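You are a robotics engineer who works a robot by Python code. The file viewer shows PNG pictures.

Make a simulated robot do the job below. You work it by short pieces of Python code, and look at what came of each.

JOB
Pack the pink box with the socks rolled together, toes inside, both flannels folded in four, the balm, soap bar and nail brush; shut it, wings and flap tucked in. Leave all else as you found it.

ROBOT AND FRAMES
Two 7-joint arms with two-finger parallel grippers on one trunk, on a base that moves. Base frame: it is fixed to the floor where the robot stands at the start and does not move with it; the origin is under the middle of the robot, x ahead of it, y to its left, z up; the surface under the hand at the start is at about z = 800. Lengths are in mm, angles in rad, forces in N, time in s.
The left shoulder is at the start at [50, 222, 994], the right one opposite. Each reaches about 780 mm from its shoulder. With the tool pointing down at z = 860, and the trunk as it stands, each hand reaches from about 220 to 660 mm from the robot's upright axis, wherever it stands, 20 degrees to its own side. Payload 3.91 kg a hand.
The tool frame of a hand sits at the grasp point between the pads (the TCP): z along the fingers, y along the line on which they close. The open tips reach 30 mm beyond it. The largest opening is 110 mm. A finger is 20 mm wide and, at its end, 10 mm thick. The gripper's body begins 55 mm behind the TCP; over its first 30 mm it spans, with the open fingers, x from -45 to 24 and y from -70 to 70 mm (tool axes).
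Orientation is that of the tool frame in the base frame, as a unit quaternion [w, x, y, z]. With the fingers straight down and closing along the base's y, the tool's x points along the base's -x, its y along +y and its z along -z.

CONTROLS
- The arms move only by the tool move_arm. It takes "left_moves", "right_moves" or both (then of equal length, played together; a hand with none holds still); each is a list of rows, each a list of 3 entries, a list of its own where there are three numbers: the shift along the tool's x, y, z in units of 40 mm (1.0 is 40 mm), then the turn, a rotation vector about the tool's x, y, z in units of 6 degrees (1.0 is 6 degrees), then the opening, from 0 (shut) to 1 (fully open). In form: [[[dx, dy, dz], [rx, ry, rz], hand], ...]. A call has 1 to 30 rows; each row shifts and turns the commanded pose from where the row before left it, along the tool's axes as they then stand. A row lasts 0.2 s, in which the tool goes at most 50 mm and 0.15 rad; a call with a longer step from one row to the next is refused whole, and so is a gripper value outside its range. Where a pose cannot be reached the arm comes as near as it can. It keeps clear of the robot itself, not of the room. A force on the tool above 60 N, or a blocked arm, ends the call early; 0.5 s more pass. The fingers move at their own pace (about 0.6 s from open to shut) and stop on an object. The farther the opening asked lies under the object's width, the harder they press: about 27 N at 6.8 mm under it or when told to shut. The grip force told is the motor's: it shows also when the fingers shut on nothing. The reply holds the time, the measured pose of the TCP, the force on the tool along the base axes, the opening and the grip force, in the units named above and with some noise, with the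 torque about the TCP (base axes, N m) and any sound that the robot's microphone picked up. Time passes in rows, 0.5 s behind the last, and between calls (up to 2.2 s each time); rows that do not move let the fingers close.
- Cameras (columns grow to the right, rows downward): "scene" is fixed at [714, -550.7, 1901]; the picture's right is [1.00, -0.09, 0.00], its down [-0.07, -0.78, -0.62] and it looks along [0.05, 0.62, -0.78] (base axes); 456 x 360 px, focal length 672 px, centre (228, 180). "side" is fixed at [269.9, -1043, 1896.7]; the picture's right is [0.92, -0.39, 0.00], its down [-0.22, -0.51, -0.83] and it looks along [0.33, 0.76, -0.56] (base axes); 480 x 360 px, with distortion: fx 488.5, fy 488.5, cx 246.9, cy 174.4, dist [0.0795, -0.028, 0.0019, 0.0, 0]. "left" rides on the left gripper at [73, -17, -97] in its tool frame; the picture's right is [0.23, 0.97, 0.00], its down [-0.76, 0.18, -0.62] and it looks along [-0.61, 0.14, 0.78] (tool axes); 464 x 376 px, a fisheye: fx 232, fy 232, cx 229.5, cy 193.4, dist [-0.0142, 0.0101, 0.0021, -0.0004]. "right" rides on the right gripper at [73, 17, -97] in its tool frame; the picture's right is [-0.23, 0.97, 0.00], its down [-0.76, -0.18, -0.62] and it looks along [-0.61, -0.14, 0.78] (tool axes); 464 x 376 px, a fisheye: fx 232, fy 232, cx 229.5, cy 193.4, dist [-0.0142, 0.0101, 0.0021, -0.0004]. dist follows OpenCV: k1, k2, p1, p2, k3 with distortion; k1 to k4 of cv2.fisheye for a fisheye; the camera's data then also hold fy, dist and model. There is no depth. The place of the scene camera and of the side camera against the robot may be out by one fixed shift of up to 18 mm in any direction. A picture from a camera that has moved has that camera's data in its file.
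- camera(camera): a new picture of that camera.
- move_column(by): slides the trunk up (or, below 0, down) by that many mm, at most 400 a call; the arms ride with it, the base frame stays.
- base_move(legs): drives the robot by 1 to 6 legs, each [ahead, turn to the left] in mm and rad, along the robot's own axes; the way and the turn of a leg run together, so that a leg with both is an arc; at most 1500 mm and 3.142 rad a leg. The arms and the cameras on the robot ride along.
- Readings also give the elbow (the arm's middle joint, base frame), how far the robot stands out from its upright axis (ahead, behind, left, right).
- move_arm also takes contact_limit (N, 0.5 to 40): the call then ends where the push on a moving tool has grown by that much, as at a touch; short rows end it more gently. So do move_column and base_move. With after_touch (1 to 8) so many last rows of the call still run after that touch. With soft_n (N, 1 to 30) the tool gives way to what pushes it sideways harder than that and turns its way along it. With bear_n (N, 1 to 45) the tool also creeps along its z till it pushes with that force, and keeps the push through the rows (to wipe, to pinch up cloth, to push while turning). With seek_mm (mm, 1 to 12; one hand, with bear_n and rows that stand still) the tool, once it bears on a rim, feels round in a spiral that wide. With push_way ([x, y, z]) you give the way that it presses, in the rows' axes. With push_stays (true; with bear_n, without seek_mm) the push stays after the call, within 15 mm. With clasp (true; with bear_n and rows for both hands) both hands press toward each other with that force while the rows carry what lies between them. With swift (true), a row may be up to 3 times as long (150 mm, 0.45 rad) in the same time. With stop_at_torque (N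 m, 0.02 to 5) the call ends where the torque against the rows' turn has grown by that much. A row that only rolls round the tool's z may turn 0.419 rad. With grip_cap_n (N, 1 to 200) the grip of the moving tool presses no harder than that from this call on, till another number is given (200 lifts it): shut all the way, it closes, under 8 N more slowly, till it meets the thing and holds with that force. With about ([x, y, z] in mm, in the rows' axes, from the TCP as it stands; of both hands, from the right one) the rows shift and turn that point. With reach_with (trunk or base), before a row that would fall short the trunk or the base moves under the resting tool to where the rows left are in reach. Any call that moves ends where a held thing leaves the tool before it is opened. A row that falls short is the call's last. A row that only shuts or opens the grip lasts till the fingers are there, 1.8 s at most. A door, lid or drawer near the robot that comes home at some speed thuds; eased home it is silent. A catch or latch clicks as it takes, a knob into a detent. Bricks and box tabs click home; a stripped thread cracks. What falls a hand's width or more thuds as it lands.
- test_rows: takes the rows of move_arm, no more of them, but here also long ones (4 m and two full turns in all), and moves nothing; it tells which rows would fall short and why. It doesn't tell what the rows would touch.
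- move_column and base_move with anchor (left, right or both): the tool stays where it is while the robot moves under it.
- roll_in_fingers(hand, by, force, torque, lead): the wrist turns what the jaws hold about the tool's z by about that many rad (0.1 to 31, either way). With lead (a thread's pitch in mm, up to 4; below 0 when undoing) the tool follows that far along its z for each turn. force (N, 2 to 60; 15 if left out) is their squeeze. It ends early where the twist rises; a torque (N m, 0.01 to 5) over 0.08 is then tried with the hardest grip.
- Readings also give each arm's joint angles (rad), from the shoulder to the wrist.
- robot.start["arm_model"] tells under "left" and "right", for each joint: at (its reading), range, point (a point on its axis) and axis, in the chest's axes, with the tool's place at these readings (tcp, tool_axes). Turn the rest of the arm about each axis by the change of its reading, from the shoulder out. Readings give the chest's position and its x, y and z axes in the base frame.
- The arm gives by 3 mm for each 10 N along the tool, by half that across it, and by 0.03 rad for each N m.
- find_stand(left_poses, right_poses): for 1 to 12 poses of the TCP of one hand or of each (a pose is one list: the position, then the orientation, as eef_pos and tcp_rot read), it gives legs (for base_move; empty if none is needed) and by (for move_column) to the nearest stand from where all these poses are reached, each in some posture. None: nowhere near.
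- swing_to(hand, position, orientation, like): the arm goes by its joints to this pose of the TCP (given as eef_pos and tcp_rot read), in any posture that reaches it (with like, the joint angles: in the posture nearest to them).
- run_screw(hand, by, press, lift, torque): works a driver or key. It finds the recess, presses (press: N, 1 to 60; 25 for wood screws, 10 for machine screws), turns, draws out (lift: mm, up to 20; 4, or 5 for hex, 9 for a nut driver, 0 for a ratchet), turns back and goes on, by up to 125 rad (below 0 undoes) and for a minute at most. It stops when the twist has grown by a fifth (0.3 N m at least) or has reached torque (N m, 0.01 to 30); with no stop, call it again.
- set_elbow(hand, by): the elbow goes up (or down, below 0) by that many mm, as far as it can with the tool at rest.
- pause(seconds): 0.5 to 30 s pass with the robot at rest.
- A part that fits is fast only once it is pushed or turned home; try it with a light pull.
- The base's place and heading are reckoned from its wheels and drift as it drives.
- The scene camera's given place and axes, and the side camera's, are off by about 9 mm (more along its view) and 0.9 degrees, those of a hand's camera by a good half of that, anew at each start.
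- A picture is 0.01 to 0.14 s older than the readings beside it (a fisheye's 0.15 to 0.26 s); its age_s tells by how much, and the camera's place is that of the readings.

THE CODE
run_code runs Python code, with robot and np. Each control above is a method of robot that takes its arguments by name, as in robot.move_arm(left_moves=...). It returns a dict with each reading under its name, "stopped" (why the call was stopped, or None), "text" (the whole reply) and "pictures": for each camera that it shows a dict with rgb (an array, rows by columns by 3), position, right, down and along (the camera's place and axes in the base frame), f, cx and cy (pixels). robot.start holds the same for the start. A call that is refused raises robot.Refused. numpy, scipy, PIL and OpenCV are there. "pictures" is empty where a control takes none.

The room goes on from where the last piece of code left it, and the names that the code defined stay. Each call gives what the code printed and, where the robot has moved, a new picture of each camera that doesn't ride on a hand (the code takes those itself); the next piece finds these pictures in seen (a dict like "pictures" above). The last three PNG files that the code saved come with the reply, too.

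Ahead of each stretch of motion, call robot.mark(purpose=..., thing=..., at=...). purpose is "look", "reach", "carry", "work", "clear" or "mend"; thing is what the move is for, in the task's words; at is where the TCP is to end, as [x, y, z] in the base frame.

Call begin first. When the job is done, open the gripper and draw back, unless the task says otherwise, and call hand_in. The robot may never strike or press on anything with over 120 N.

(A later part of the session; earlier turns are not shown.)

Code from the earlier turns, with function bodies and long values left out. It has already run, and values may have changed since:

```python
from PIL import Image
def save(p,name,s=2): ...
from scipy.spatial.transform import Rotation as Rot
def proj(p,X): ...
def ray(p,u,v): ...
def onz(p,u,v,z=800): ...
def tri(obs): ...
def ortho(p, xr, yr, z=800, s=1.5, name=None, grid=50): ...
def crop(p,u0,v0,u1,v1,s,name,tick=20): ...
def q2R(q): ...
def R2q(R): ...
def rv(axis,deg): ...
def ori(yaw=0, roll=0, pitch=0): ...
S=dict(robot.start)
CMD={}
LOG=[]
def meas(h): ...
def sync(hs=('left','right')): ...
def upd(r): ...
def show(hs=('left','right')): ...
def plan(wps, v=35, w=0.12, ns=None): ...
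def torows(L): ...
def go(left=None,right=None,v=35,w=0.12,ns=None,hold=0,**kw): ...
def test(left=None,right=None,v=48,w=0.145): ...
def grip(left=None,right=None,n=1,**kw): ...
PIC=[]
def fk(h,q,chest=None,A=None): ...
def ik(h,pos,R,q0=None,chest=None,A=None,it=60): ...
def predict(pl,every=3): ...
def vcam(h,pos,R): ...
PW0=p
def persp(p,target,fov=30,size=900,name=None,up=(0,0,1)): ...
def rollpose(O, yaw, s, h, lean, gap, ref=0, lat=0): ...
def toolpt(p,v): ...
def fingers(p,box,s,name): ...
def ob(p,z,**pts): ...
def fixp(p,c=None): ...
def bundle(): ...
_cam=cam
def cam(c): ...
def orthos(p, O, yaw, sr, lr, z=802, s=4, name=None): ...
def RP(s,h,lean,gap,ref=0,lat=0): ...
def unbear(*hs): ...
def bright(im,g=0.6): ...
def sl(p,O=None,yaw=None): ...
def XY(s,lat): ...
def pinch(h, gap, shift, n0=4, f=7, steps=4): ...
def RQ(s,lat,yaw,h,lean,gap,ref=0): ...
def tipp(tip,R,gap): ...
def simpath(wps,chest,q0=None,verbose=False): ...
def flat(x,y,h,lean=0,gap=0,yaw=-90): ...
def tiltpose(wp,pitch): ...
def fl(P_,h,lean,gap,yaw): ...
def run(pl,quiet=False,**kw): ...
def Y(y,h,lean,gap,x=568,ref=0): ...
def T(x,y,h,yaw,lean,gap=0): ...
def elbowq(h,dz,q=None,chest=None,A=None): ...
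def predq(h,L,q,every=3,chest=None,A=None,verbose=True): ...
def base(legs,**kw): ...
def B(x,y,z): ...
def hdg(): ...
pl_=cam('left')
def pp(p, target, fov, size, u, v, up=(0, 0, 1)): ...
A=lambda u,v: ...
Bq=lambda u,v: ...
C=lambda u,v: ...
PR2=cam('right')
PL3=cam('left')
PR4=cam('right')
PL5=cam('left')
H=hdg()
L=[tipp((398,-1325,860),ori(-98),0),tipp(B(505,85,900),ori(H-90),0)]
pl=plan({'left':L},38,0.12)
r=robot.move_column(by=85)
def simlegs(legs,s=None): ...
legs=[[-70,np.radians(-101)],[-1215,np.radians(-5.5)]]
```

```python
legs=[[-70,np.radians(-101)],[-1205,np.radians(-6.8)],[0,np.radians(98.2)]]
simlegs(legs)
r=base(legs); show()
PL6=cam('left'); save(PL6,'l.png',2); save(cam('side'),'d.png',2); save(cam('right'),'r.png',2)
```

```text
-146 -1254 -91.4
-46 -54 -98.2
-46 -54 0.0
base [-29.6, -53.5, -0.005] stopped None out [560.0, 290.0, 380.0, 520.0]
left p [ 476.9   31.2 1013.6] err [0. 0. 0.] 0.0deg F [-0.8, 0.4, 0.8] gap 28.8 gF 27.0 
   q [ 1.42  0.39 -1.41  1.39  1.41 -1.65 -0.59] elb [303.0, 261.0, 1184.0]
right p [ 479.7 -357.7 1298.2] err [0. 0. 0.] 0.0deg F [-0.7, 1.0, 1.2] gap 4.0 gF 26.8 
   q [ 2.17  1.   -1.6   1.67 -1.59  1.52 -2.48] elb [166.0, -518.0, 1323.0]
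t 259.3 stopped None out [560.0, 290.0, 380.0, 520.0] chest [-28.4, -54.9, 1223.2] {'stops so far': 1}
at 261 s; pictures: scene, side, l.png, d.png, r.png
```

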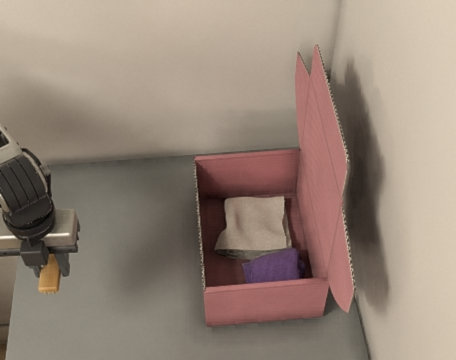

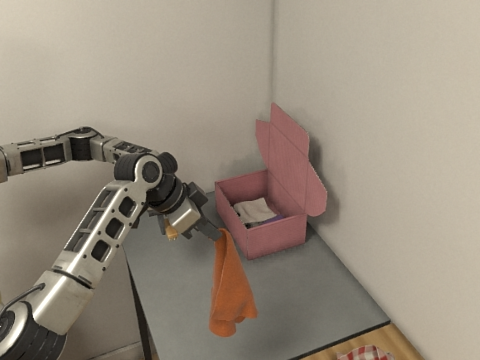

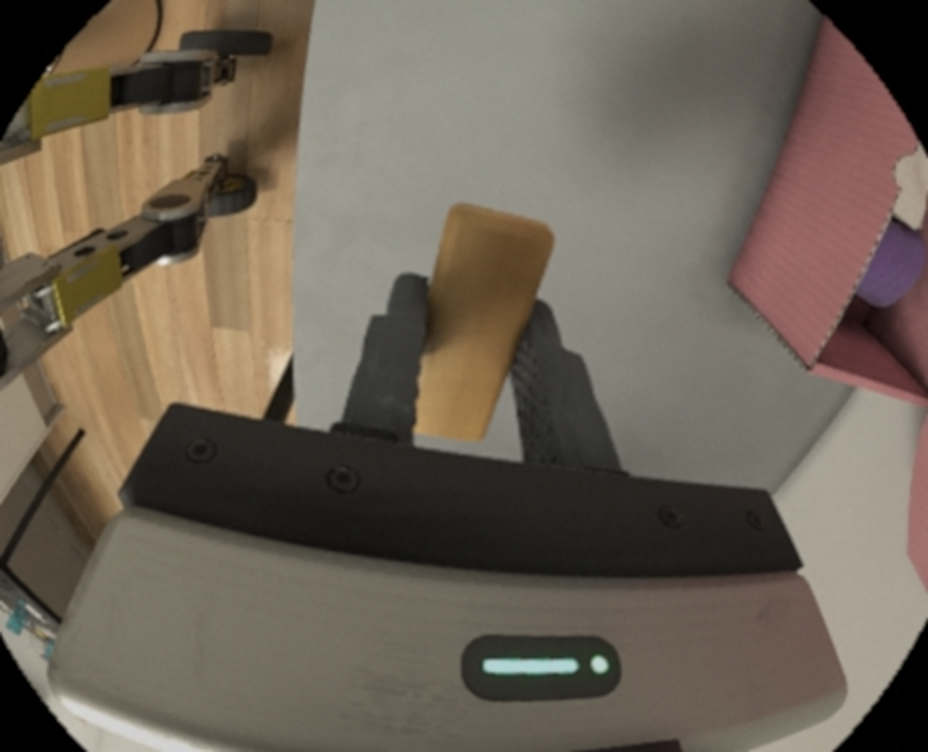

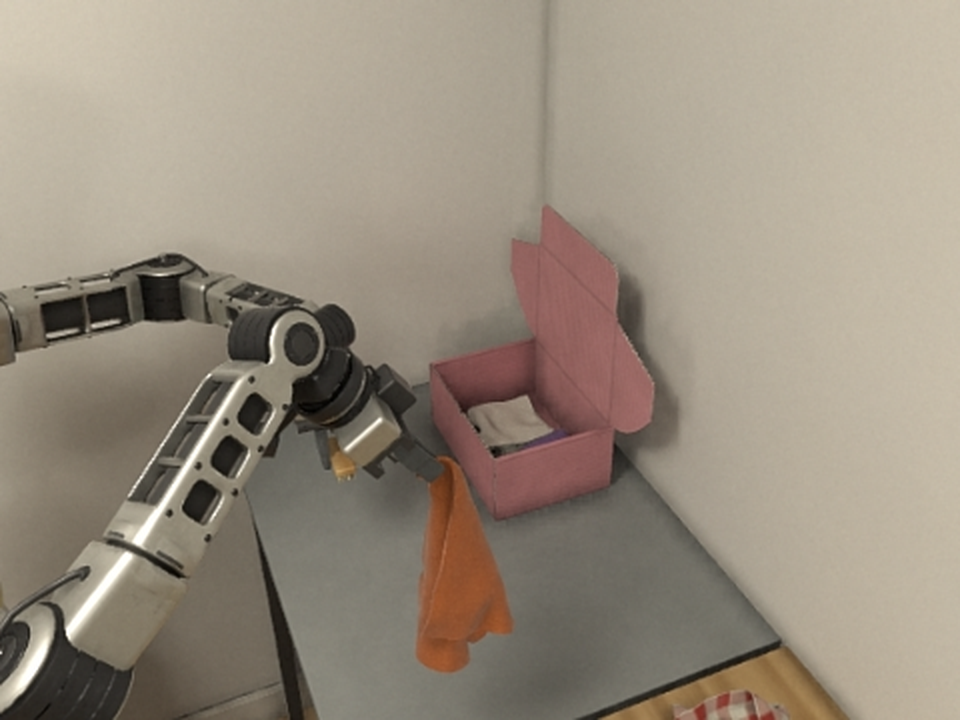

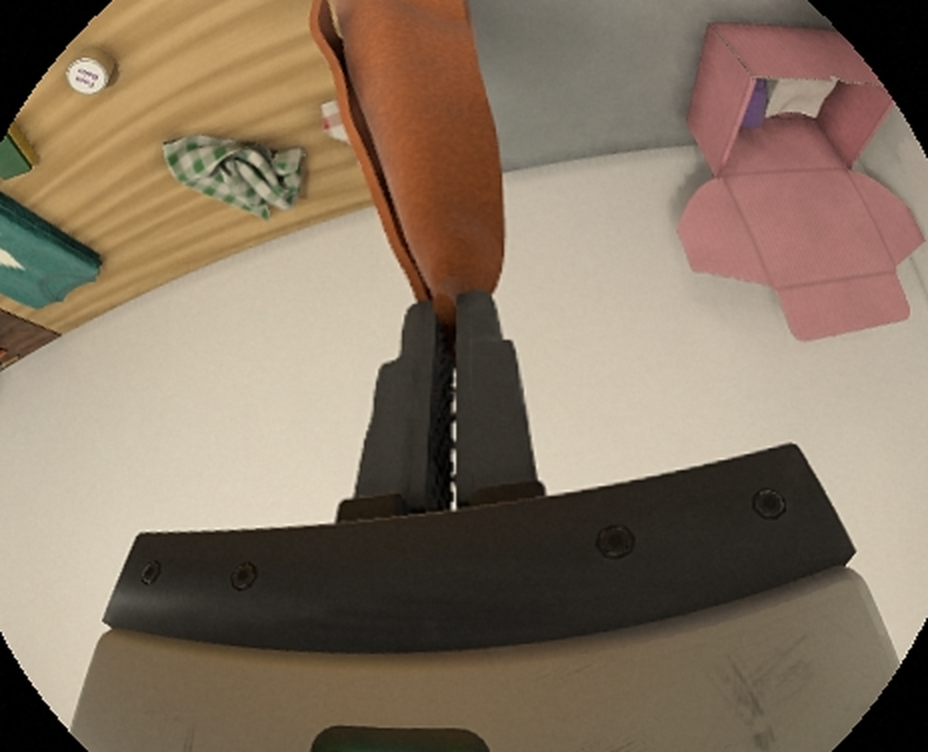

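```python
PR7=cam('right')
print('box FR bottom',onz(PL6,731/2,283/2,800.5),'top',onz(PL6,810/2,367/2,919))
print('table edge',onz(PL6,312/2,10/2,800.5),onz(PL6,294/2,260/2,800.5),onz(PL6,298/2,415/2,800.5))
print('R: FR bottom',onz(PR7,709/2,24/2,800.5),'FR top',onz(PR7,752/2,77/2,919),'BR top',onz(PR7,722/2,174/2,919),'BL top',onz(PR7,850/2,167/2,919), 'balm',onz(PR7,88/2,76/2,830))
ps=cam('scene'); pd=cam('side')
print('scene FR bottom',onz(ps,206.3,325.5,800.5),'FR top',onz(ps,203.5,288,919),'BR top',onz(ps,328,279,919),'FL top',onz(ps,194,156,919))
print('table edge side',onz(pd,113,217,800.5),onz(pd,156,358,800.5))
crop(pd,195,215,275,345,7,'d.png',tick=10)
```

```text
box FR bottom [711.71  12.85 800.5 ] top [713.01  13.43 919.  ]
table edge [358.45 133.38 800.5 ] [365.73 -49.94 800.5 ] [ 370.76 -209.07  800.5 ]
R: FR bottom [702.08  13.91 800.5 ] FR top [704.57  15.01 919.  ] BR top [900.76  27.45 919.  ] BL top [892.25 302.78 919.  ] balm [ 508.25 -748.53  830.  ]
scene FR bottom [719.5  -12.14 800.5 ] FR top [719.03  -2.9  919.  ] BR top [926.28  -5.36 919.  ] FL top [720.55 283.68 919.  ]
table edge side [369.94 379.6  800.5 ] [ 361.8  -239.78  800.5 ]
at 264 s; pictures: d.png
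```

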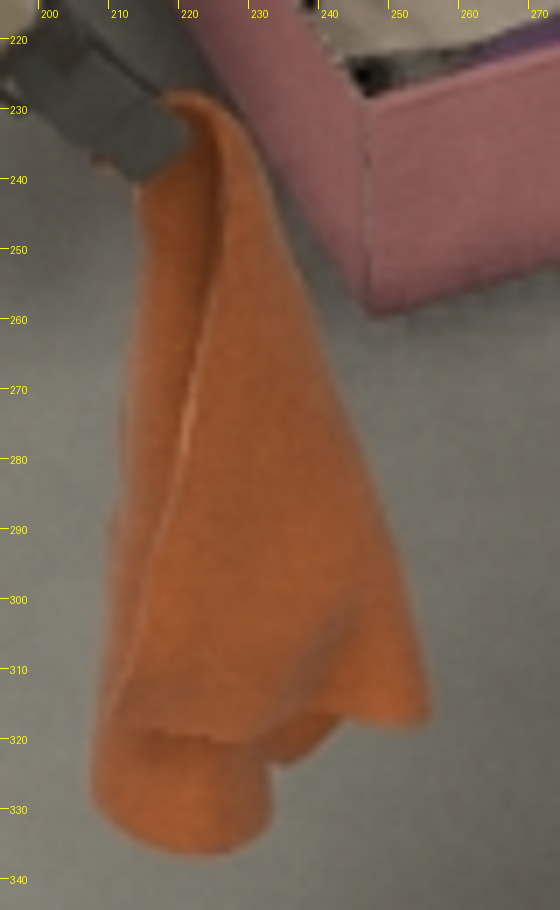

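```python
robot.mark(purpose='carry',thing='nail brush',at=[760,60,1010])
r=base([[268,np.radians(3.3)]]); show()
PL7=cam('left'); save(PL7,'l.png',3); PR8=cam('right'); save(PR8,'r.png',3); ps=cam('scene'); crop(ps,150,100,370,345,4,'s.png')
```

```text
base [235.9, -52.9, 0.053] stopped None out [560.0, 290.0, 380.0, 520.0]
left p [ 737.    66.5 1013.4] err [0. 0. 0.] 0.0deg F [-0.9, 1.7, -1.2] gap 28.8 gF 27.1 
   q [ 1.42  0.39 -1.41  1.4   1.41 -1.65 -0.59] elb [550.0, 286.0, 1184.0]
right p [ 761.5 -321.3 1298. ] err [0. 0. 0.] 0.0deg F [-0.1, 1.1, 0.6] gap 4.0 gF 26.8 
   q [ 2.17  1.   -1.6   1.67 -1.59  1.52 -2.48] elb [457.0, -499.0, 1323.0]
t 265.8 stopped None out [560.0, 290.0, 380.0, 520.0] chest [237.3, -47.4, 1223.2] {'stops so far': 1}
at 268 s; pictures: scene, side, l.png, r.png, s.png
```

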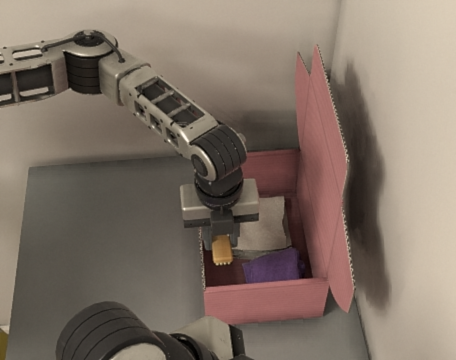

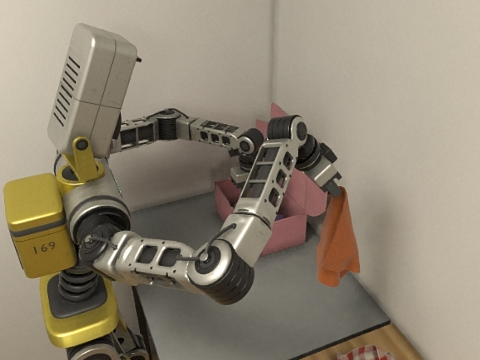

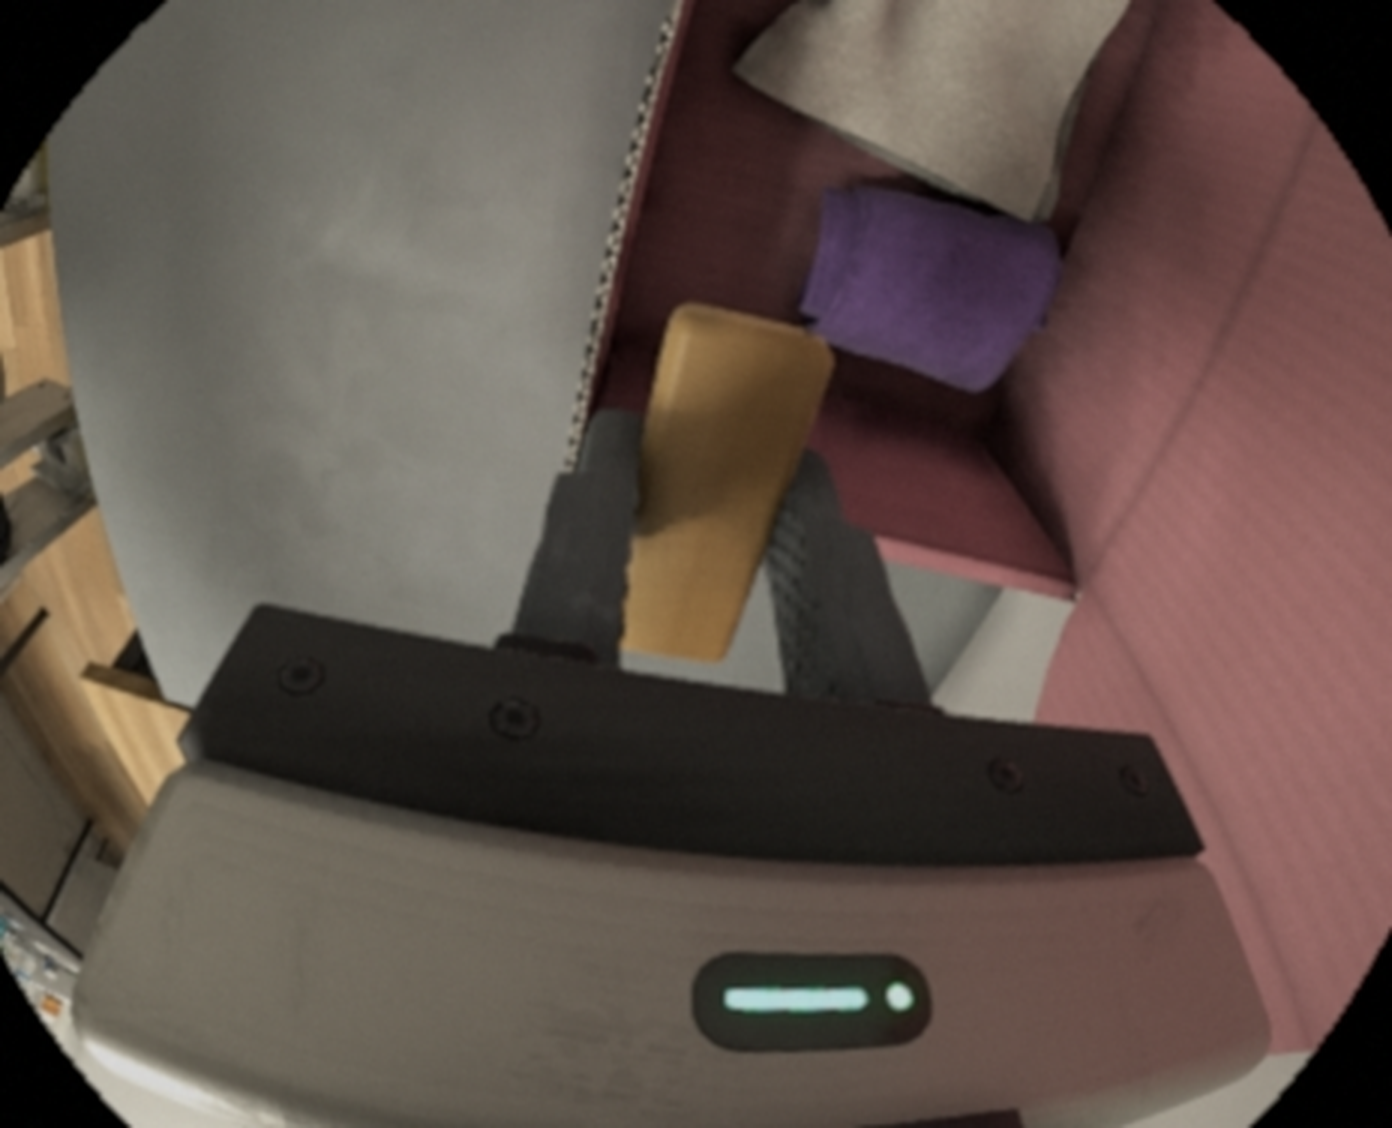

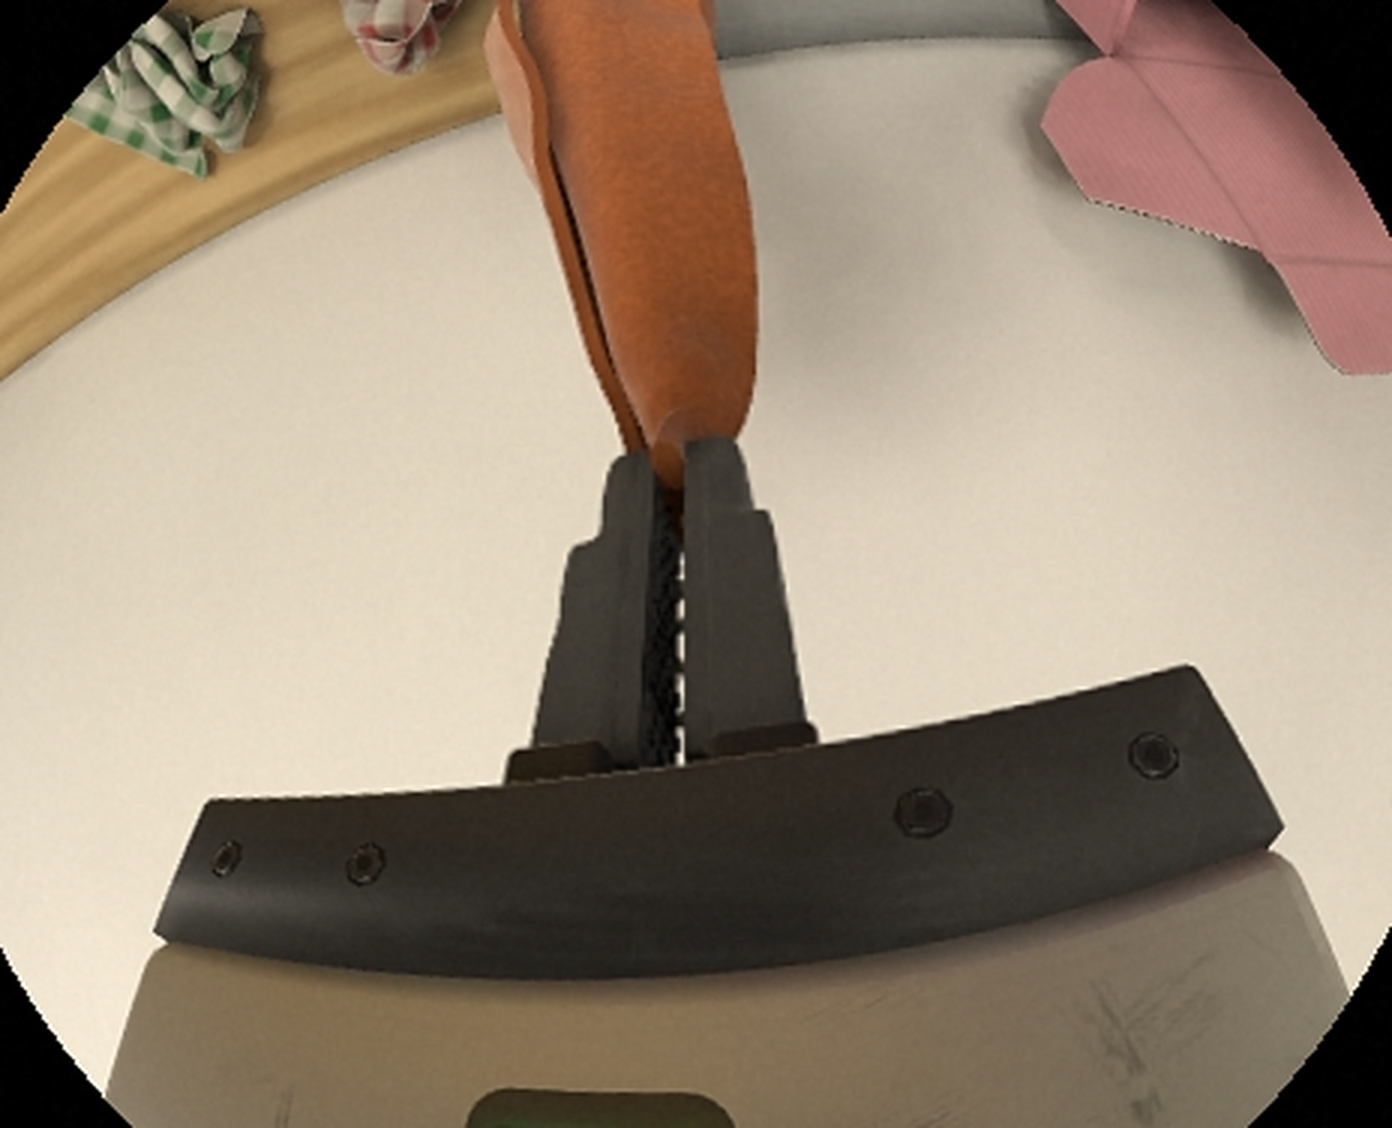

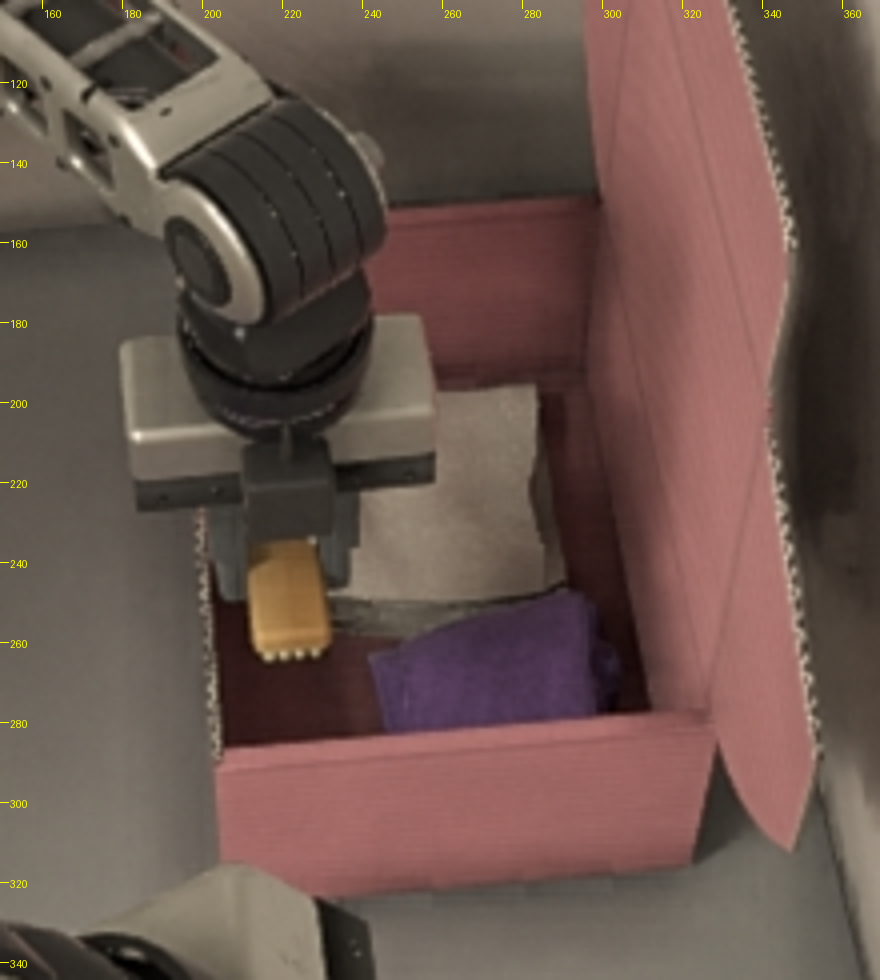

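```python
P0=PIC[113]
print('front top now',[onz(PL7,u/3,v/3,919).round(1) for u,v in [(672,10),(625,190),(572,450)]])
print('front top before',[onz(P0,u/2,v/2,919).round(1) for u,v in [(633,5),(612,150),(578,320)]])
print('BR top now',onz(PL7,1078/3,597/3,919), 'right wall outer',onz(PL7,890/3,562/3,919),' scene BR',onz(ps,328.5,283.5,919),onz(ps,204,292,919))
print('flannel corner',onz(PL7,734/3,70/3,820),onz(P0,522/2,147/2,820))
print('flannel corner2',onz(PL7,1040/3,220/3,815),onz(P0,300/2,121/2,815))
print('sock corner',onz(PL7,827/3,189/3,830),onz(P0,453/2,85/2,830))
print('table edge now',[onz(PL7,u/3,v/3,800.5).round(1) for u,v in [(48,150),(72,380),(160,690)]], 'before',[onz(pl_,u/3,v/3,800.5).round(1) for u,v in [(985,5),(945,280),(912,440)]])
print('back wall',[onz(PR8,u/3,v/3,800.5).round(1) for u,v in [(5,377),(250,212),(490,114),(730,58),(1060,38)]])
print('back wall before',[onz(PW0,u/3,v/3,800.5).round(1) for u,v in [(580,685),(800,578),(1130,402),(1380,272)]])
```

```text
front top now [array([703.6, 162.8, 919. ]), array([704.8, 110.4, 919. ]), array([707.2,  26.6, 919. ])]
front top before [array([711.3,  42.7, 919. ]), array([712.2, 114.2, 919. ]), array([713.3, 207.8, 919. ])]
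BR top now [915.25  19.28 919.  ] right wall outer [825.48  12.72 919.  ]  scene BR [925.55 -13.83 919.  ] [719.34 -10.39 919.  ]
flannel corner [727.96 158.42 820.  ] [739.69 132.82 820.  ]
flannel corner2 [876.8  146.65 815.  ] [888.8  116.82 815.  ]
sock corner [776.46 122.08 830.  ] [786.92  93.52 830.  ]
table edge now [array([363.3,  92.5, 800.5]), array([367.8, -53.3, 800.5]), array([ 371.6, -345.6,  800.5])] before [array([371.1,  14.7, 800.5]), array([369.9, 157.7, 800.5]), array([368.9, 249.7, 800.5])]
back wall [array([ 1001.4, -1197.2,   800.5]), array([ 982. , -707.5,  800.5]), array([ 978.8, -451.1,  800.5]), array([ 975.7, -244.5,  800.5]), array([965.4,  58.8, 800.5])]
back wall before [array([  976.4, -1464.1,   800.5]), array([ 984.9, -855.4,  800.5]), array([ 981. , -407.3,  800.5]), array([ 993.7, -145.8,  800.5])]
at 268 s; pictures: none, as the robot has not moved
```

```python
crop(ps,195,205,250,270,14,'a.png',tick=5)
p,R=meas('left')
print('tips rear mid (odo)',p+30*R[:,2]-10*R[:,0],'scene',onz(ps,220.2,247.3,p[2]-30))
print('rail mid scene',onz(ps,220.7,223,p[2]+55),'odo tcp',p)
# the same check on the picture from before the trip
for i in range(106,116): print(i,PIC[i]['name'])
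```

```text
tips rear mid (odo) [737.48  56.43 983.43] scene [750.48  32.32 983.4 ]
rail mid scene [ 751.38   20.78 1068.4 ] odo tcp [ 737.    66.5 1013.4]
106 side
107 left
108 scene
109 left
110 scene
111 left
112 scene
113 left
114 side
115 right
at 268 s; pictures: a.png
```

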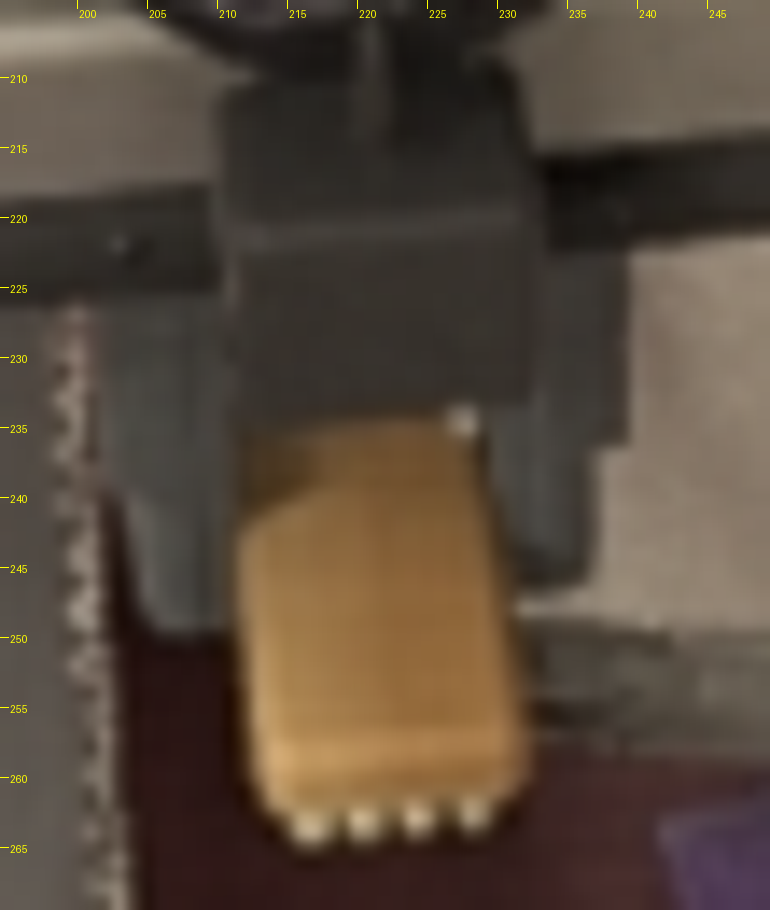

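```python
DR={'th':np.radians(-2.1),'c':np.array([737.,60,0]),'t':np.array([13.,-26,0])}
def DRR(): return Rot.from_rotvec([0,0,DR['th']]).as_matrix()
def w_(p): return DRR()@(np.array(p,float)-DR['c'])+DR['c']+DR['t']
def odo(p): return DRR().T@(np.array(p,float)-DR['c']-DR['t'])+DR['c']
RAW={}
def conv(r):
    o=dict(r); M=DRR()
    for k,v in r.items():
        if k.endswith('eef_pos') or k.endswith('_elbow') or k=='chest position': o[k]=[round(float(x),1) for x in w_(v)]
        elif k.endswith('tcp_rot'): o[k]=list(R2q(M@q2R(v)))
        elif k.endswith('_force') and not k.endswith('grasp_force') or k.endswith('mean force') or k.endswith('_torque'): o[k]=[round(float(x),2) for x in M@np.array(v)]
        elif k=='chest axes': o[k]=[list(M@np.array(a)) for a in v]
        elif k=='robot x, y, heading': p=w_([v[0],v[1],0]); o[k]=[round(float(p[0]),1),round(float(p[1]),1),round(float(v[2]+DR['th']),4)]
    return o
def upd(r):
    r={k:v for k,v in r.items() if k!='pictures'}; RAW.update(r); o=conv(r); S.update(o); LOG.append(o)
RAW.update({k:v for k,v in S.items()}); S.update(conv(RAW)); sync()
def wpic(p):
    q=dict(p); M=DRR(); q['position']=w_(p['position'])
    for k in ('right','down','along'): q[k]=M@np.array(p[k])
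    return q
def cam(c):
    p=fixp(_cam(c))
    if c in ('left','right'): p=wpic(p)
    PIC[-1]=p; return p
def mark(purpose,thing,at): robot.mark(purpose=purpose,thing=thing,at=[round(float(x)) for x in odo(at)])
show(); print(S['robot x, y, heading'],CMD['left'][1].round(2))
PL7=cam('left')
a=ortho(PL7,(700,940),(-30,200),z=812,s=3,grid=20); b=ortho(PL7,(700,940),(-30,200),z=919,s=3,grid=20)
im=Image.new('RGB',(a.width*2,a.height)); im.paste(a,(0,0)); im.paste(b,(a.width,0)); im.save('o.png')
```

```text
left p [ 750.2   40.5 1013.4] err [0. 0. 0.] 0.0deg F [-0.84, 1.73, -1.2] gap 28.8 gF 27.1 
   q [ 1.42  0.39 -1.41  1.4   1.41 -1.65 -0.59] elb [571.4, 266.7, 1184.0]
right p [ 760.5 -347.9 1298. ] err [0. 0. 0.] 0.0deg F [-0.06, 1.1, 0.6] gap 4.0 gF 26.8 
   q [ 2.17  1.   -1.6   1.67 -1.59  1.52 -2.48] elb [449.7, -514.4, 1323.0]
t 265.8 stopped None out [560.0, 290.0, 380.0, 520.0] chest [246.7, -55.0, 1223.2] {'stops so far': 1}
[245.1, -60.5, 0.0163] [[-0.01  1.   -0.  ]
 [ 1.    0.01 -0.  ]
 [-0.   -0.   -1.  ]]
at 270 s; pictures: o.png
```

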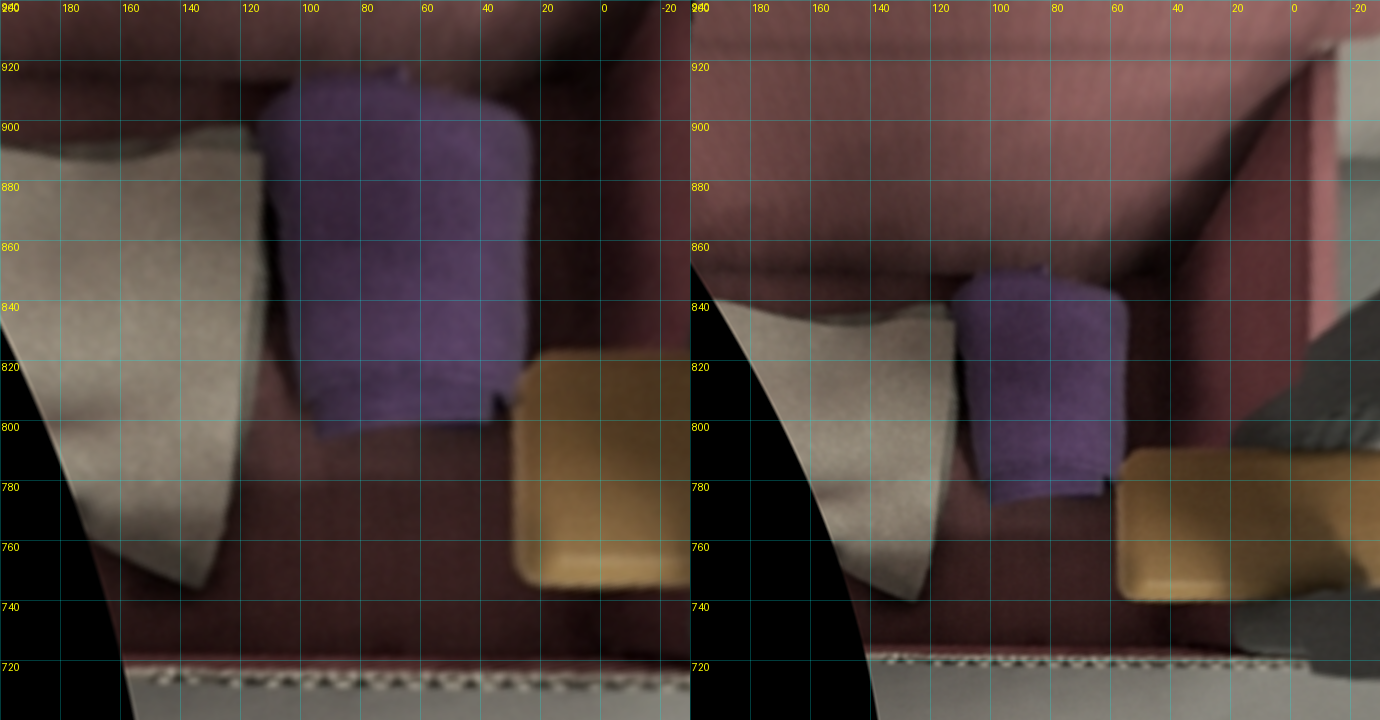

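```python
mark('carry','nail brush',[770,68,842])
wp=[T(760,62,130,-90,11),T(762,68,60,-90,15),T(762,68,13,-90,15)]
pl=plan({'left':wp},26,0.1); predict(pl,3)
r=run(pl)
F=np.array(S['left_force'])
if not r['stopped'] and np.linalg.norm(F)<8:
    mark('clear','nail brush',[770,40,1000])
    grip(left=41/110,n=1)
    go(left=[T(765,68,70,-90,14,41),T(760,55,165,-90,8,41)],v=35)
PL8=cam('left'); save(PL8,'l.png',2); pd=cam('side'); crop(pd,290,160,400,310,6,'d.png',tick=10)
```

```text
left 0 q [ 1.42  0.39 -1.4   1.4   1.41 -1.65 -0.59] e 0.000 elb [ 572.  267. 1183.] wr [ 750.   41. 1203.]
left 3 q [ 1.33  0.28 -1.44  1.01  1.48 -1.65 -0.86] e 0.000 elb [ 576.  236. 1156.] wr [ 806.   64. 1130.]
left 6 q [ 1.22  0.16 -1.48  0.72  1.45 -1.56 -1.03] e 0.000 elb [ 573.  200. 1123.] wr [ 819.   68. 1051.]
left 7 q [ 1.19  0.11 -1.49  0.61  1.44 -1.51 -1.08] e 0.000 elb [ 570.  185. 1113.] wr [ 819.   68. 1026.]
left p [769.8  68.4 842.3] err [0.04 0.4  0.32] 0.4deg F [-0.08, 0.5, 1.1] gap 28.8 gF 27.4 
   q [ 1.17  0.11 -1.45  0.61  1.4  -1.52 -1.08] elb [569.4, 184.7, 1110.0]
t 272.7 stopped None out [630.0, 290.0, 300.0, 520.0] chest [246.8, -54.9, 1223.3] {"left joints allow a turn about the tool's z of": [1.92, -4.014], 'stops so far': 1}
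left p [770.1  68.6 842. ] err [0.34 0.6  0.02] 0.2deg F [-0.16, 1.11, 0.1] gap 40.8 gF 0.0 
   q [ 1.17  0.11 -1.45  0.61  1.4  -1.52 -1.09] elb [569.4, 183.7, 1110.0]
t 273.2 stopped None out [630.0, 290.0, 300.0, 520.0] chest [246.9, -54.9, 1223.2] {'left_mean force': [-0.13, 0.88, 0.64], 'right_mean force': [-0.68, 1.29, 0.59], "left joints allow a turn about the tool's z of": [1.92, -4.014], 'stops so far': 1}
left p [764.   55.2 995.1] err [-0.18  0.2   0.39] 0.4deg F [0.14, 1.2, 1.1] gap 40.8 gF 0.0 
   q [ 1.39  0.33 -1.39  1.17  1.46 -1.71 -0.75] elb [576.7, 248.5, 1174.0]
t 274.9 stopped None out [600.0, 290.0, 370.0, 520.0] chest [246.9, -54.9, 1223.3] {"left joints allow a turn about the tool's z of": [2.094, -3.665], 'stops so far': 1}
at 275 s; pictures: scene, side, l.png, d.png
```

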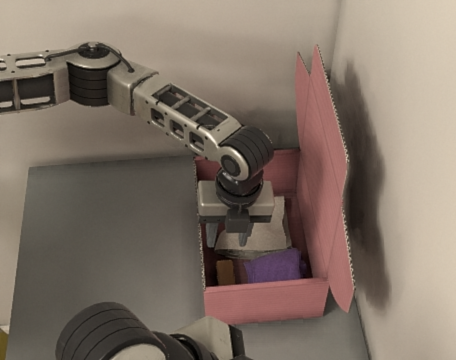

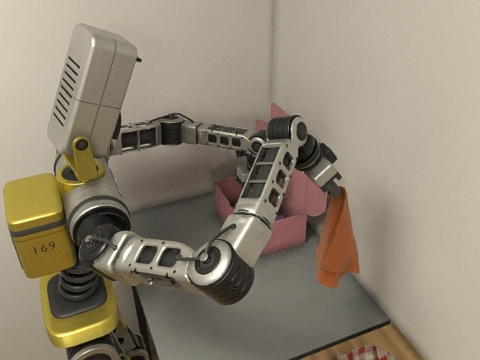

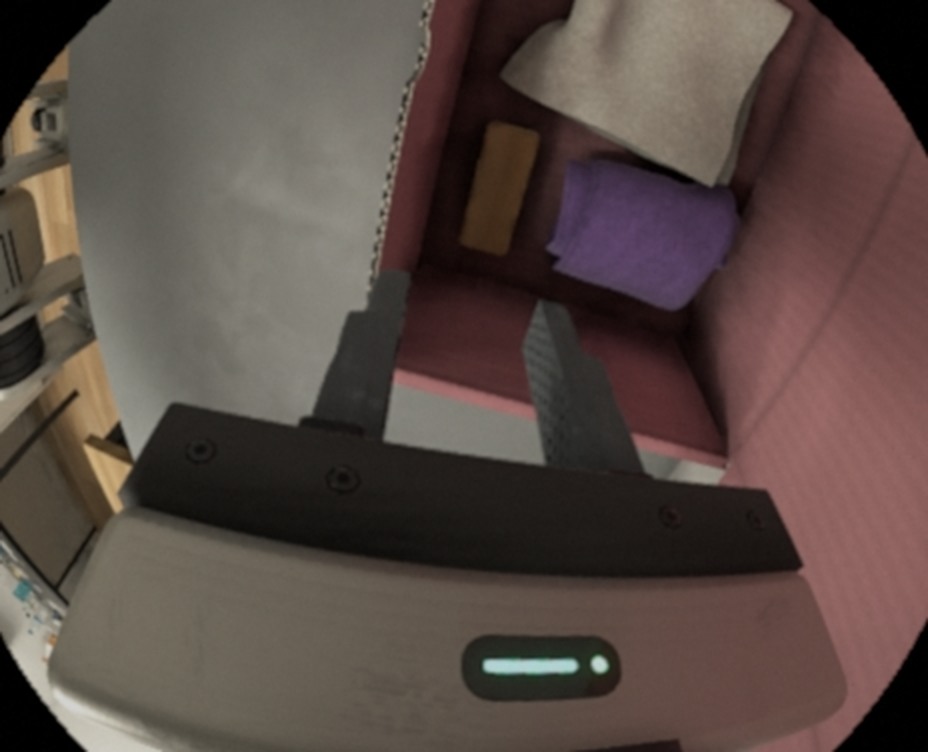

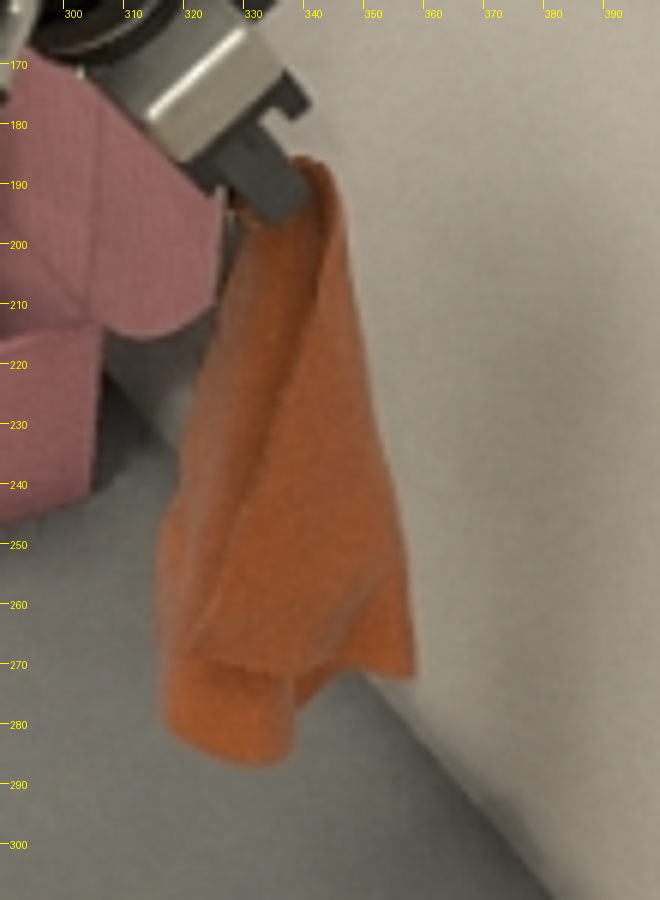

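```python
pd0=[p for p in PIC if p['name']=='side'][-2]
# rigid motion of the hanging flannel between the two pictures
t0=w_([479.7,-357.7,1298.2]); t1=np.array(S['right_eef_pos']); M=Rot.from_rotvec([0,0,0.058]).as_matrix()
q=dict(pd0); q['position']=M@(pd0['position']-t0)+t1
for k in ('right','down','along'): q[k]=M@np.array(pd0[k])
pR,RR=meas('right'); print('tips',pR+30*RR[:,2],proj(pd,(pR+30*RR[:,2])[None]))
for n,a,b in [('B',(210.5,317.5),(320.5,268.5)),('right tip',(256,318),(358.5,272)),('bottom',(223,337),(331,287)),('notch',(243,317),(348,271)),('top',(221,228),(340,185.5)),('mid',(230,320.5),(337,272))]:
    print(n,tri([(q,*a),(pd,*b)]))
PR9=cam('right'); bright
crop(PR9,140,0,270,170,6,'a.png',tick=10)
```

```text
tips [ 778.28 -347.43 1273.9 ] [[334.43 191.1 ]]
B (array([ 751.72, -364.56, 1067.99]), [1.2, 1.2])
right tip (array([ 850.5 , -378.31, 1034.15]), [2.5, 2.5])
bottom (array([ 771.1 , -385.98, 1020.66]), [0.2, 0.2])
notch (array([ 821.74, -374.69, 1045.65]), [2.4, 2.4])
top (array([ 788.  , -351.11, 1288.97]), [0.5, 0.5])
mid (array([ 791.46, -374.89, 1051.48]), [0.1, 0.1])
at 275 s; pictures: a.png
```

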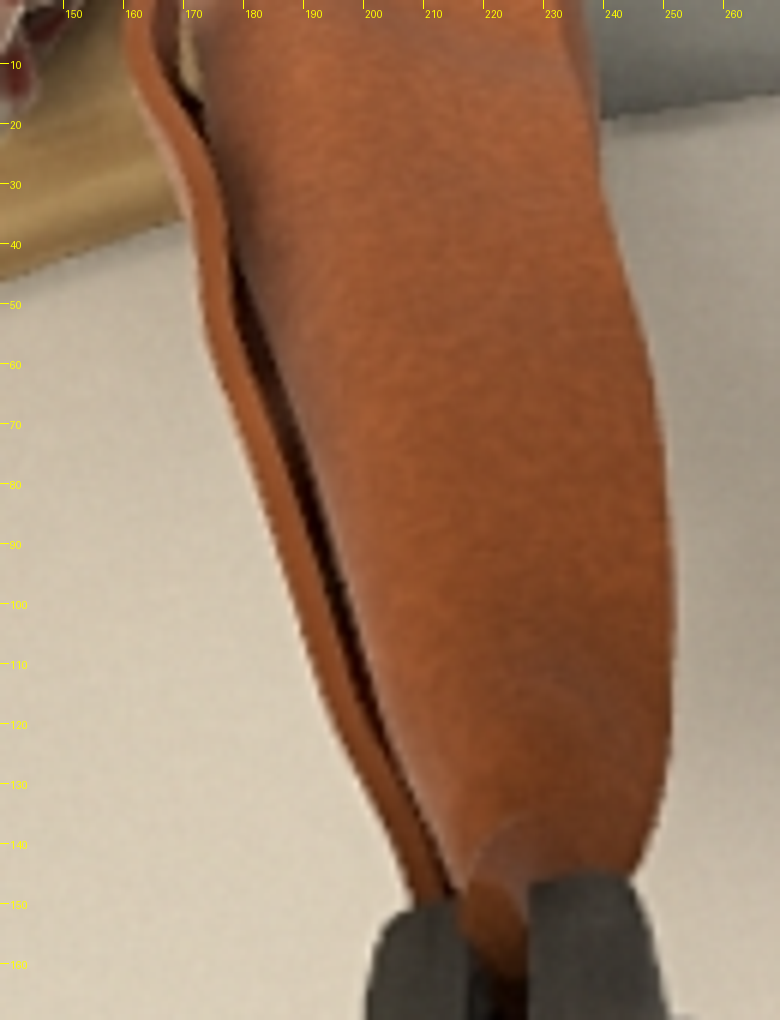

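```python
wp=[tipp((690,-260,1205),ori(-60,0,22),0),tipp((590,-110,1135),ori(-120,0,8),0),T(530,25,285,-180,5)]
wp2=[T(530,15,235,-180,10),T(530,-60,150,-180,18),T(530,-150,70,-180,22),T(530,-230,28,-180,22),T(530,-335,22,-180,22)]
pl=plan({'right':wp+wp2},38,0.14); predict(pl,3)
```

```text
right 0 q [ 2.17  1.   -1.6   1.67 -1.59  1.52 -2.48] e 0.000 elb [ 450. -514. 1323.] wr [ 649. -350. 1452.]
right 3 q [ 2.19  0.89 -1.65  1.77 -1.61  1.7  -1.91] e 0.000 elb [ 468. -493. 1340.] wr [ 642. -284. 1437.]
right 6 q [ 2.18  0.74 -1.69  1.78 -1.51  1.85 -1.37] e 0.000 elb [ 495. -460. 1355.] wr [ 644. -222. 1420.]
right 9 q [ 2.15  0.61 -1.7   1.77 -1.34  1.91 -0.82] e 0.000 elb [ 518. -428. 1360.] wr [ 645. -172. 1401.]
right 12 q [ 2.12  0.5  -1.7   1.81 -1.16  1.83 -0.24] e 0.000 elb [ 534. -399. 1362.] wr [ 629. -127. 1379.]
right 15 q [ 2.1   0.4  -1.71  1.85 -1.04  1.66  0.3 ] e 0.000 elb [ 546. -370. 1364.] wr [ 609.  -89. 1356.]
right 18 q [ 2.13  0.26 -1.74  1.87 -0.99  1.47  0.82] e 0.000 elb [ 551. -331. 1375.] wr [ 579.  -45. 1340.]
right 21 q [ 2.18  0.1  -1.77  1.86 -0.97  1.27  1.33] e 0.000 elb [ 547. -283. 1391.] wr [ 546.   -2. 1326.]
right 24 q [ 2.18  0.07 -1.89  1.98 -1.09  0.98  1.72] e 0.000 elb [ 548. -274. 1390.] wr [ 530.  -10. 1274.]
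right 27 q [ 2.1   0.24 -2.23  2.25 -1.54  0.6   1.88] e 0.000 elb [ 561. -327. 1360.] wr [ 530. -106. 1177.]
right 30 q [ 1.93  0.49 -2.53  2.31 -2.1   0.44  1.98] e 0.000 elb [ 559. -402. 1302.] wr [ 530. -204. 1094.]
right 33 q [ 1.7   0.96 -2.55  2.21 -2.01  0.48  1.35] e 0.001 elb [ 485. -511. 1230.] wr [ 530. -304. 1034.]
right 36 q [ 1.75  1.38 -2.55  2.07 -1.55  0.62  0.51] e 0.001 elb [ 374. -565. 1219.] wr [ 530. -417. 1026.]
at 275 s; pictures: none, as the robot has not moved
```

```python
mark('work','orange flannel, spread it',[540,-345,850])
wp=[tipp((690,-260,1205),ori(-60,0,22),0),tipp((595,-110,1135),ori(-120,0,8),0),T(540,20,285,-180,5)]
go(right=wp,v=38,w=0.14)
ps=cam('scene'); crop(ps,20,100,220,360,4,'s.png'); pd=cam('side'); crop(pd,130,120,280,300,6,'d.png'); save(cam('right'),'r.png',2)
```

```text
right p [ 540.2   17.5 1114.4] err [ 0.2   0.11 -0.49] 0.1deg F [1.42, 0.55, 0.3] gap 3.6 gF 26.9 
   q [ 2.37  0.01 -1.98  1.89 -0.82  0.98  1.52] elb [513.2, -256.5, 1432.0]
t 280.1 stopped None out [600.0, 290.0, 370.0, 290.0] chest [246.9, -55.0, 1223.6] {"right joints allow a turn about the tool's z of": [2.094, -4.712], 'stops so far': 1}
at 282 s; pictures: scene, side, s.png, d.png, r.png
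```

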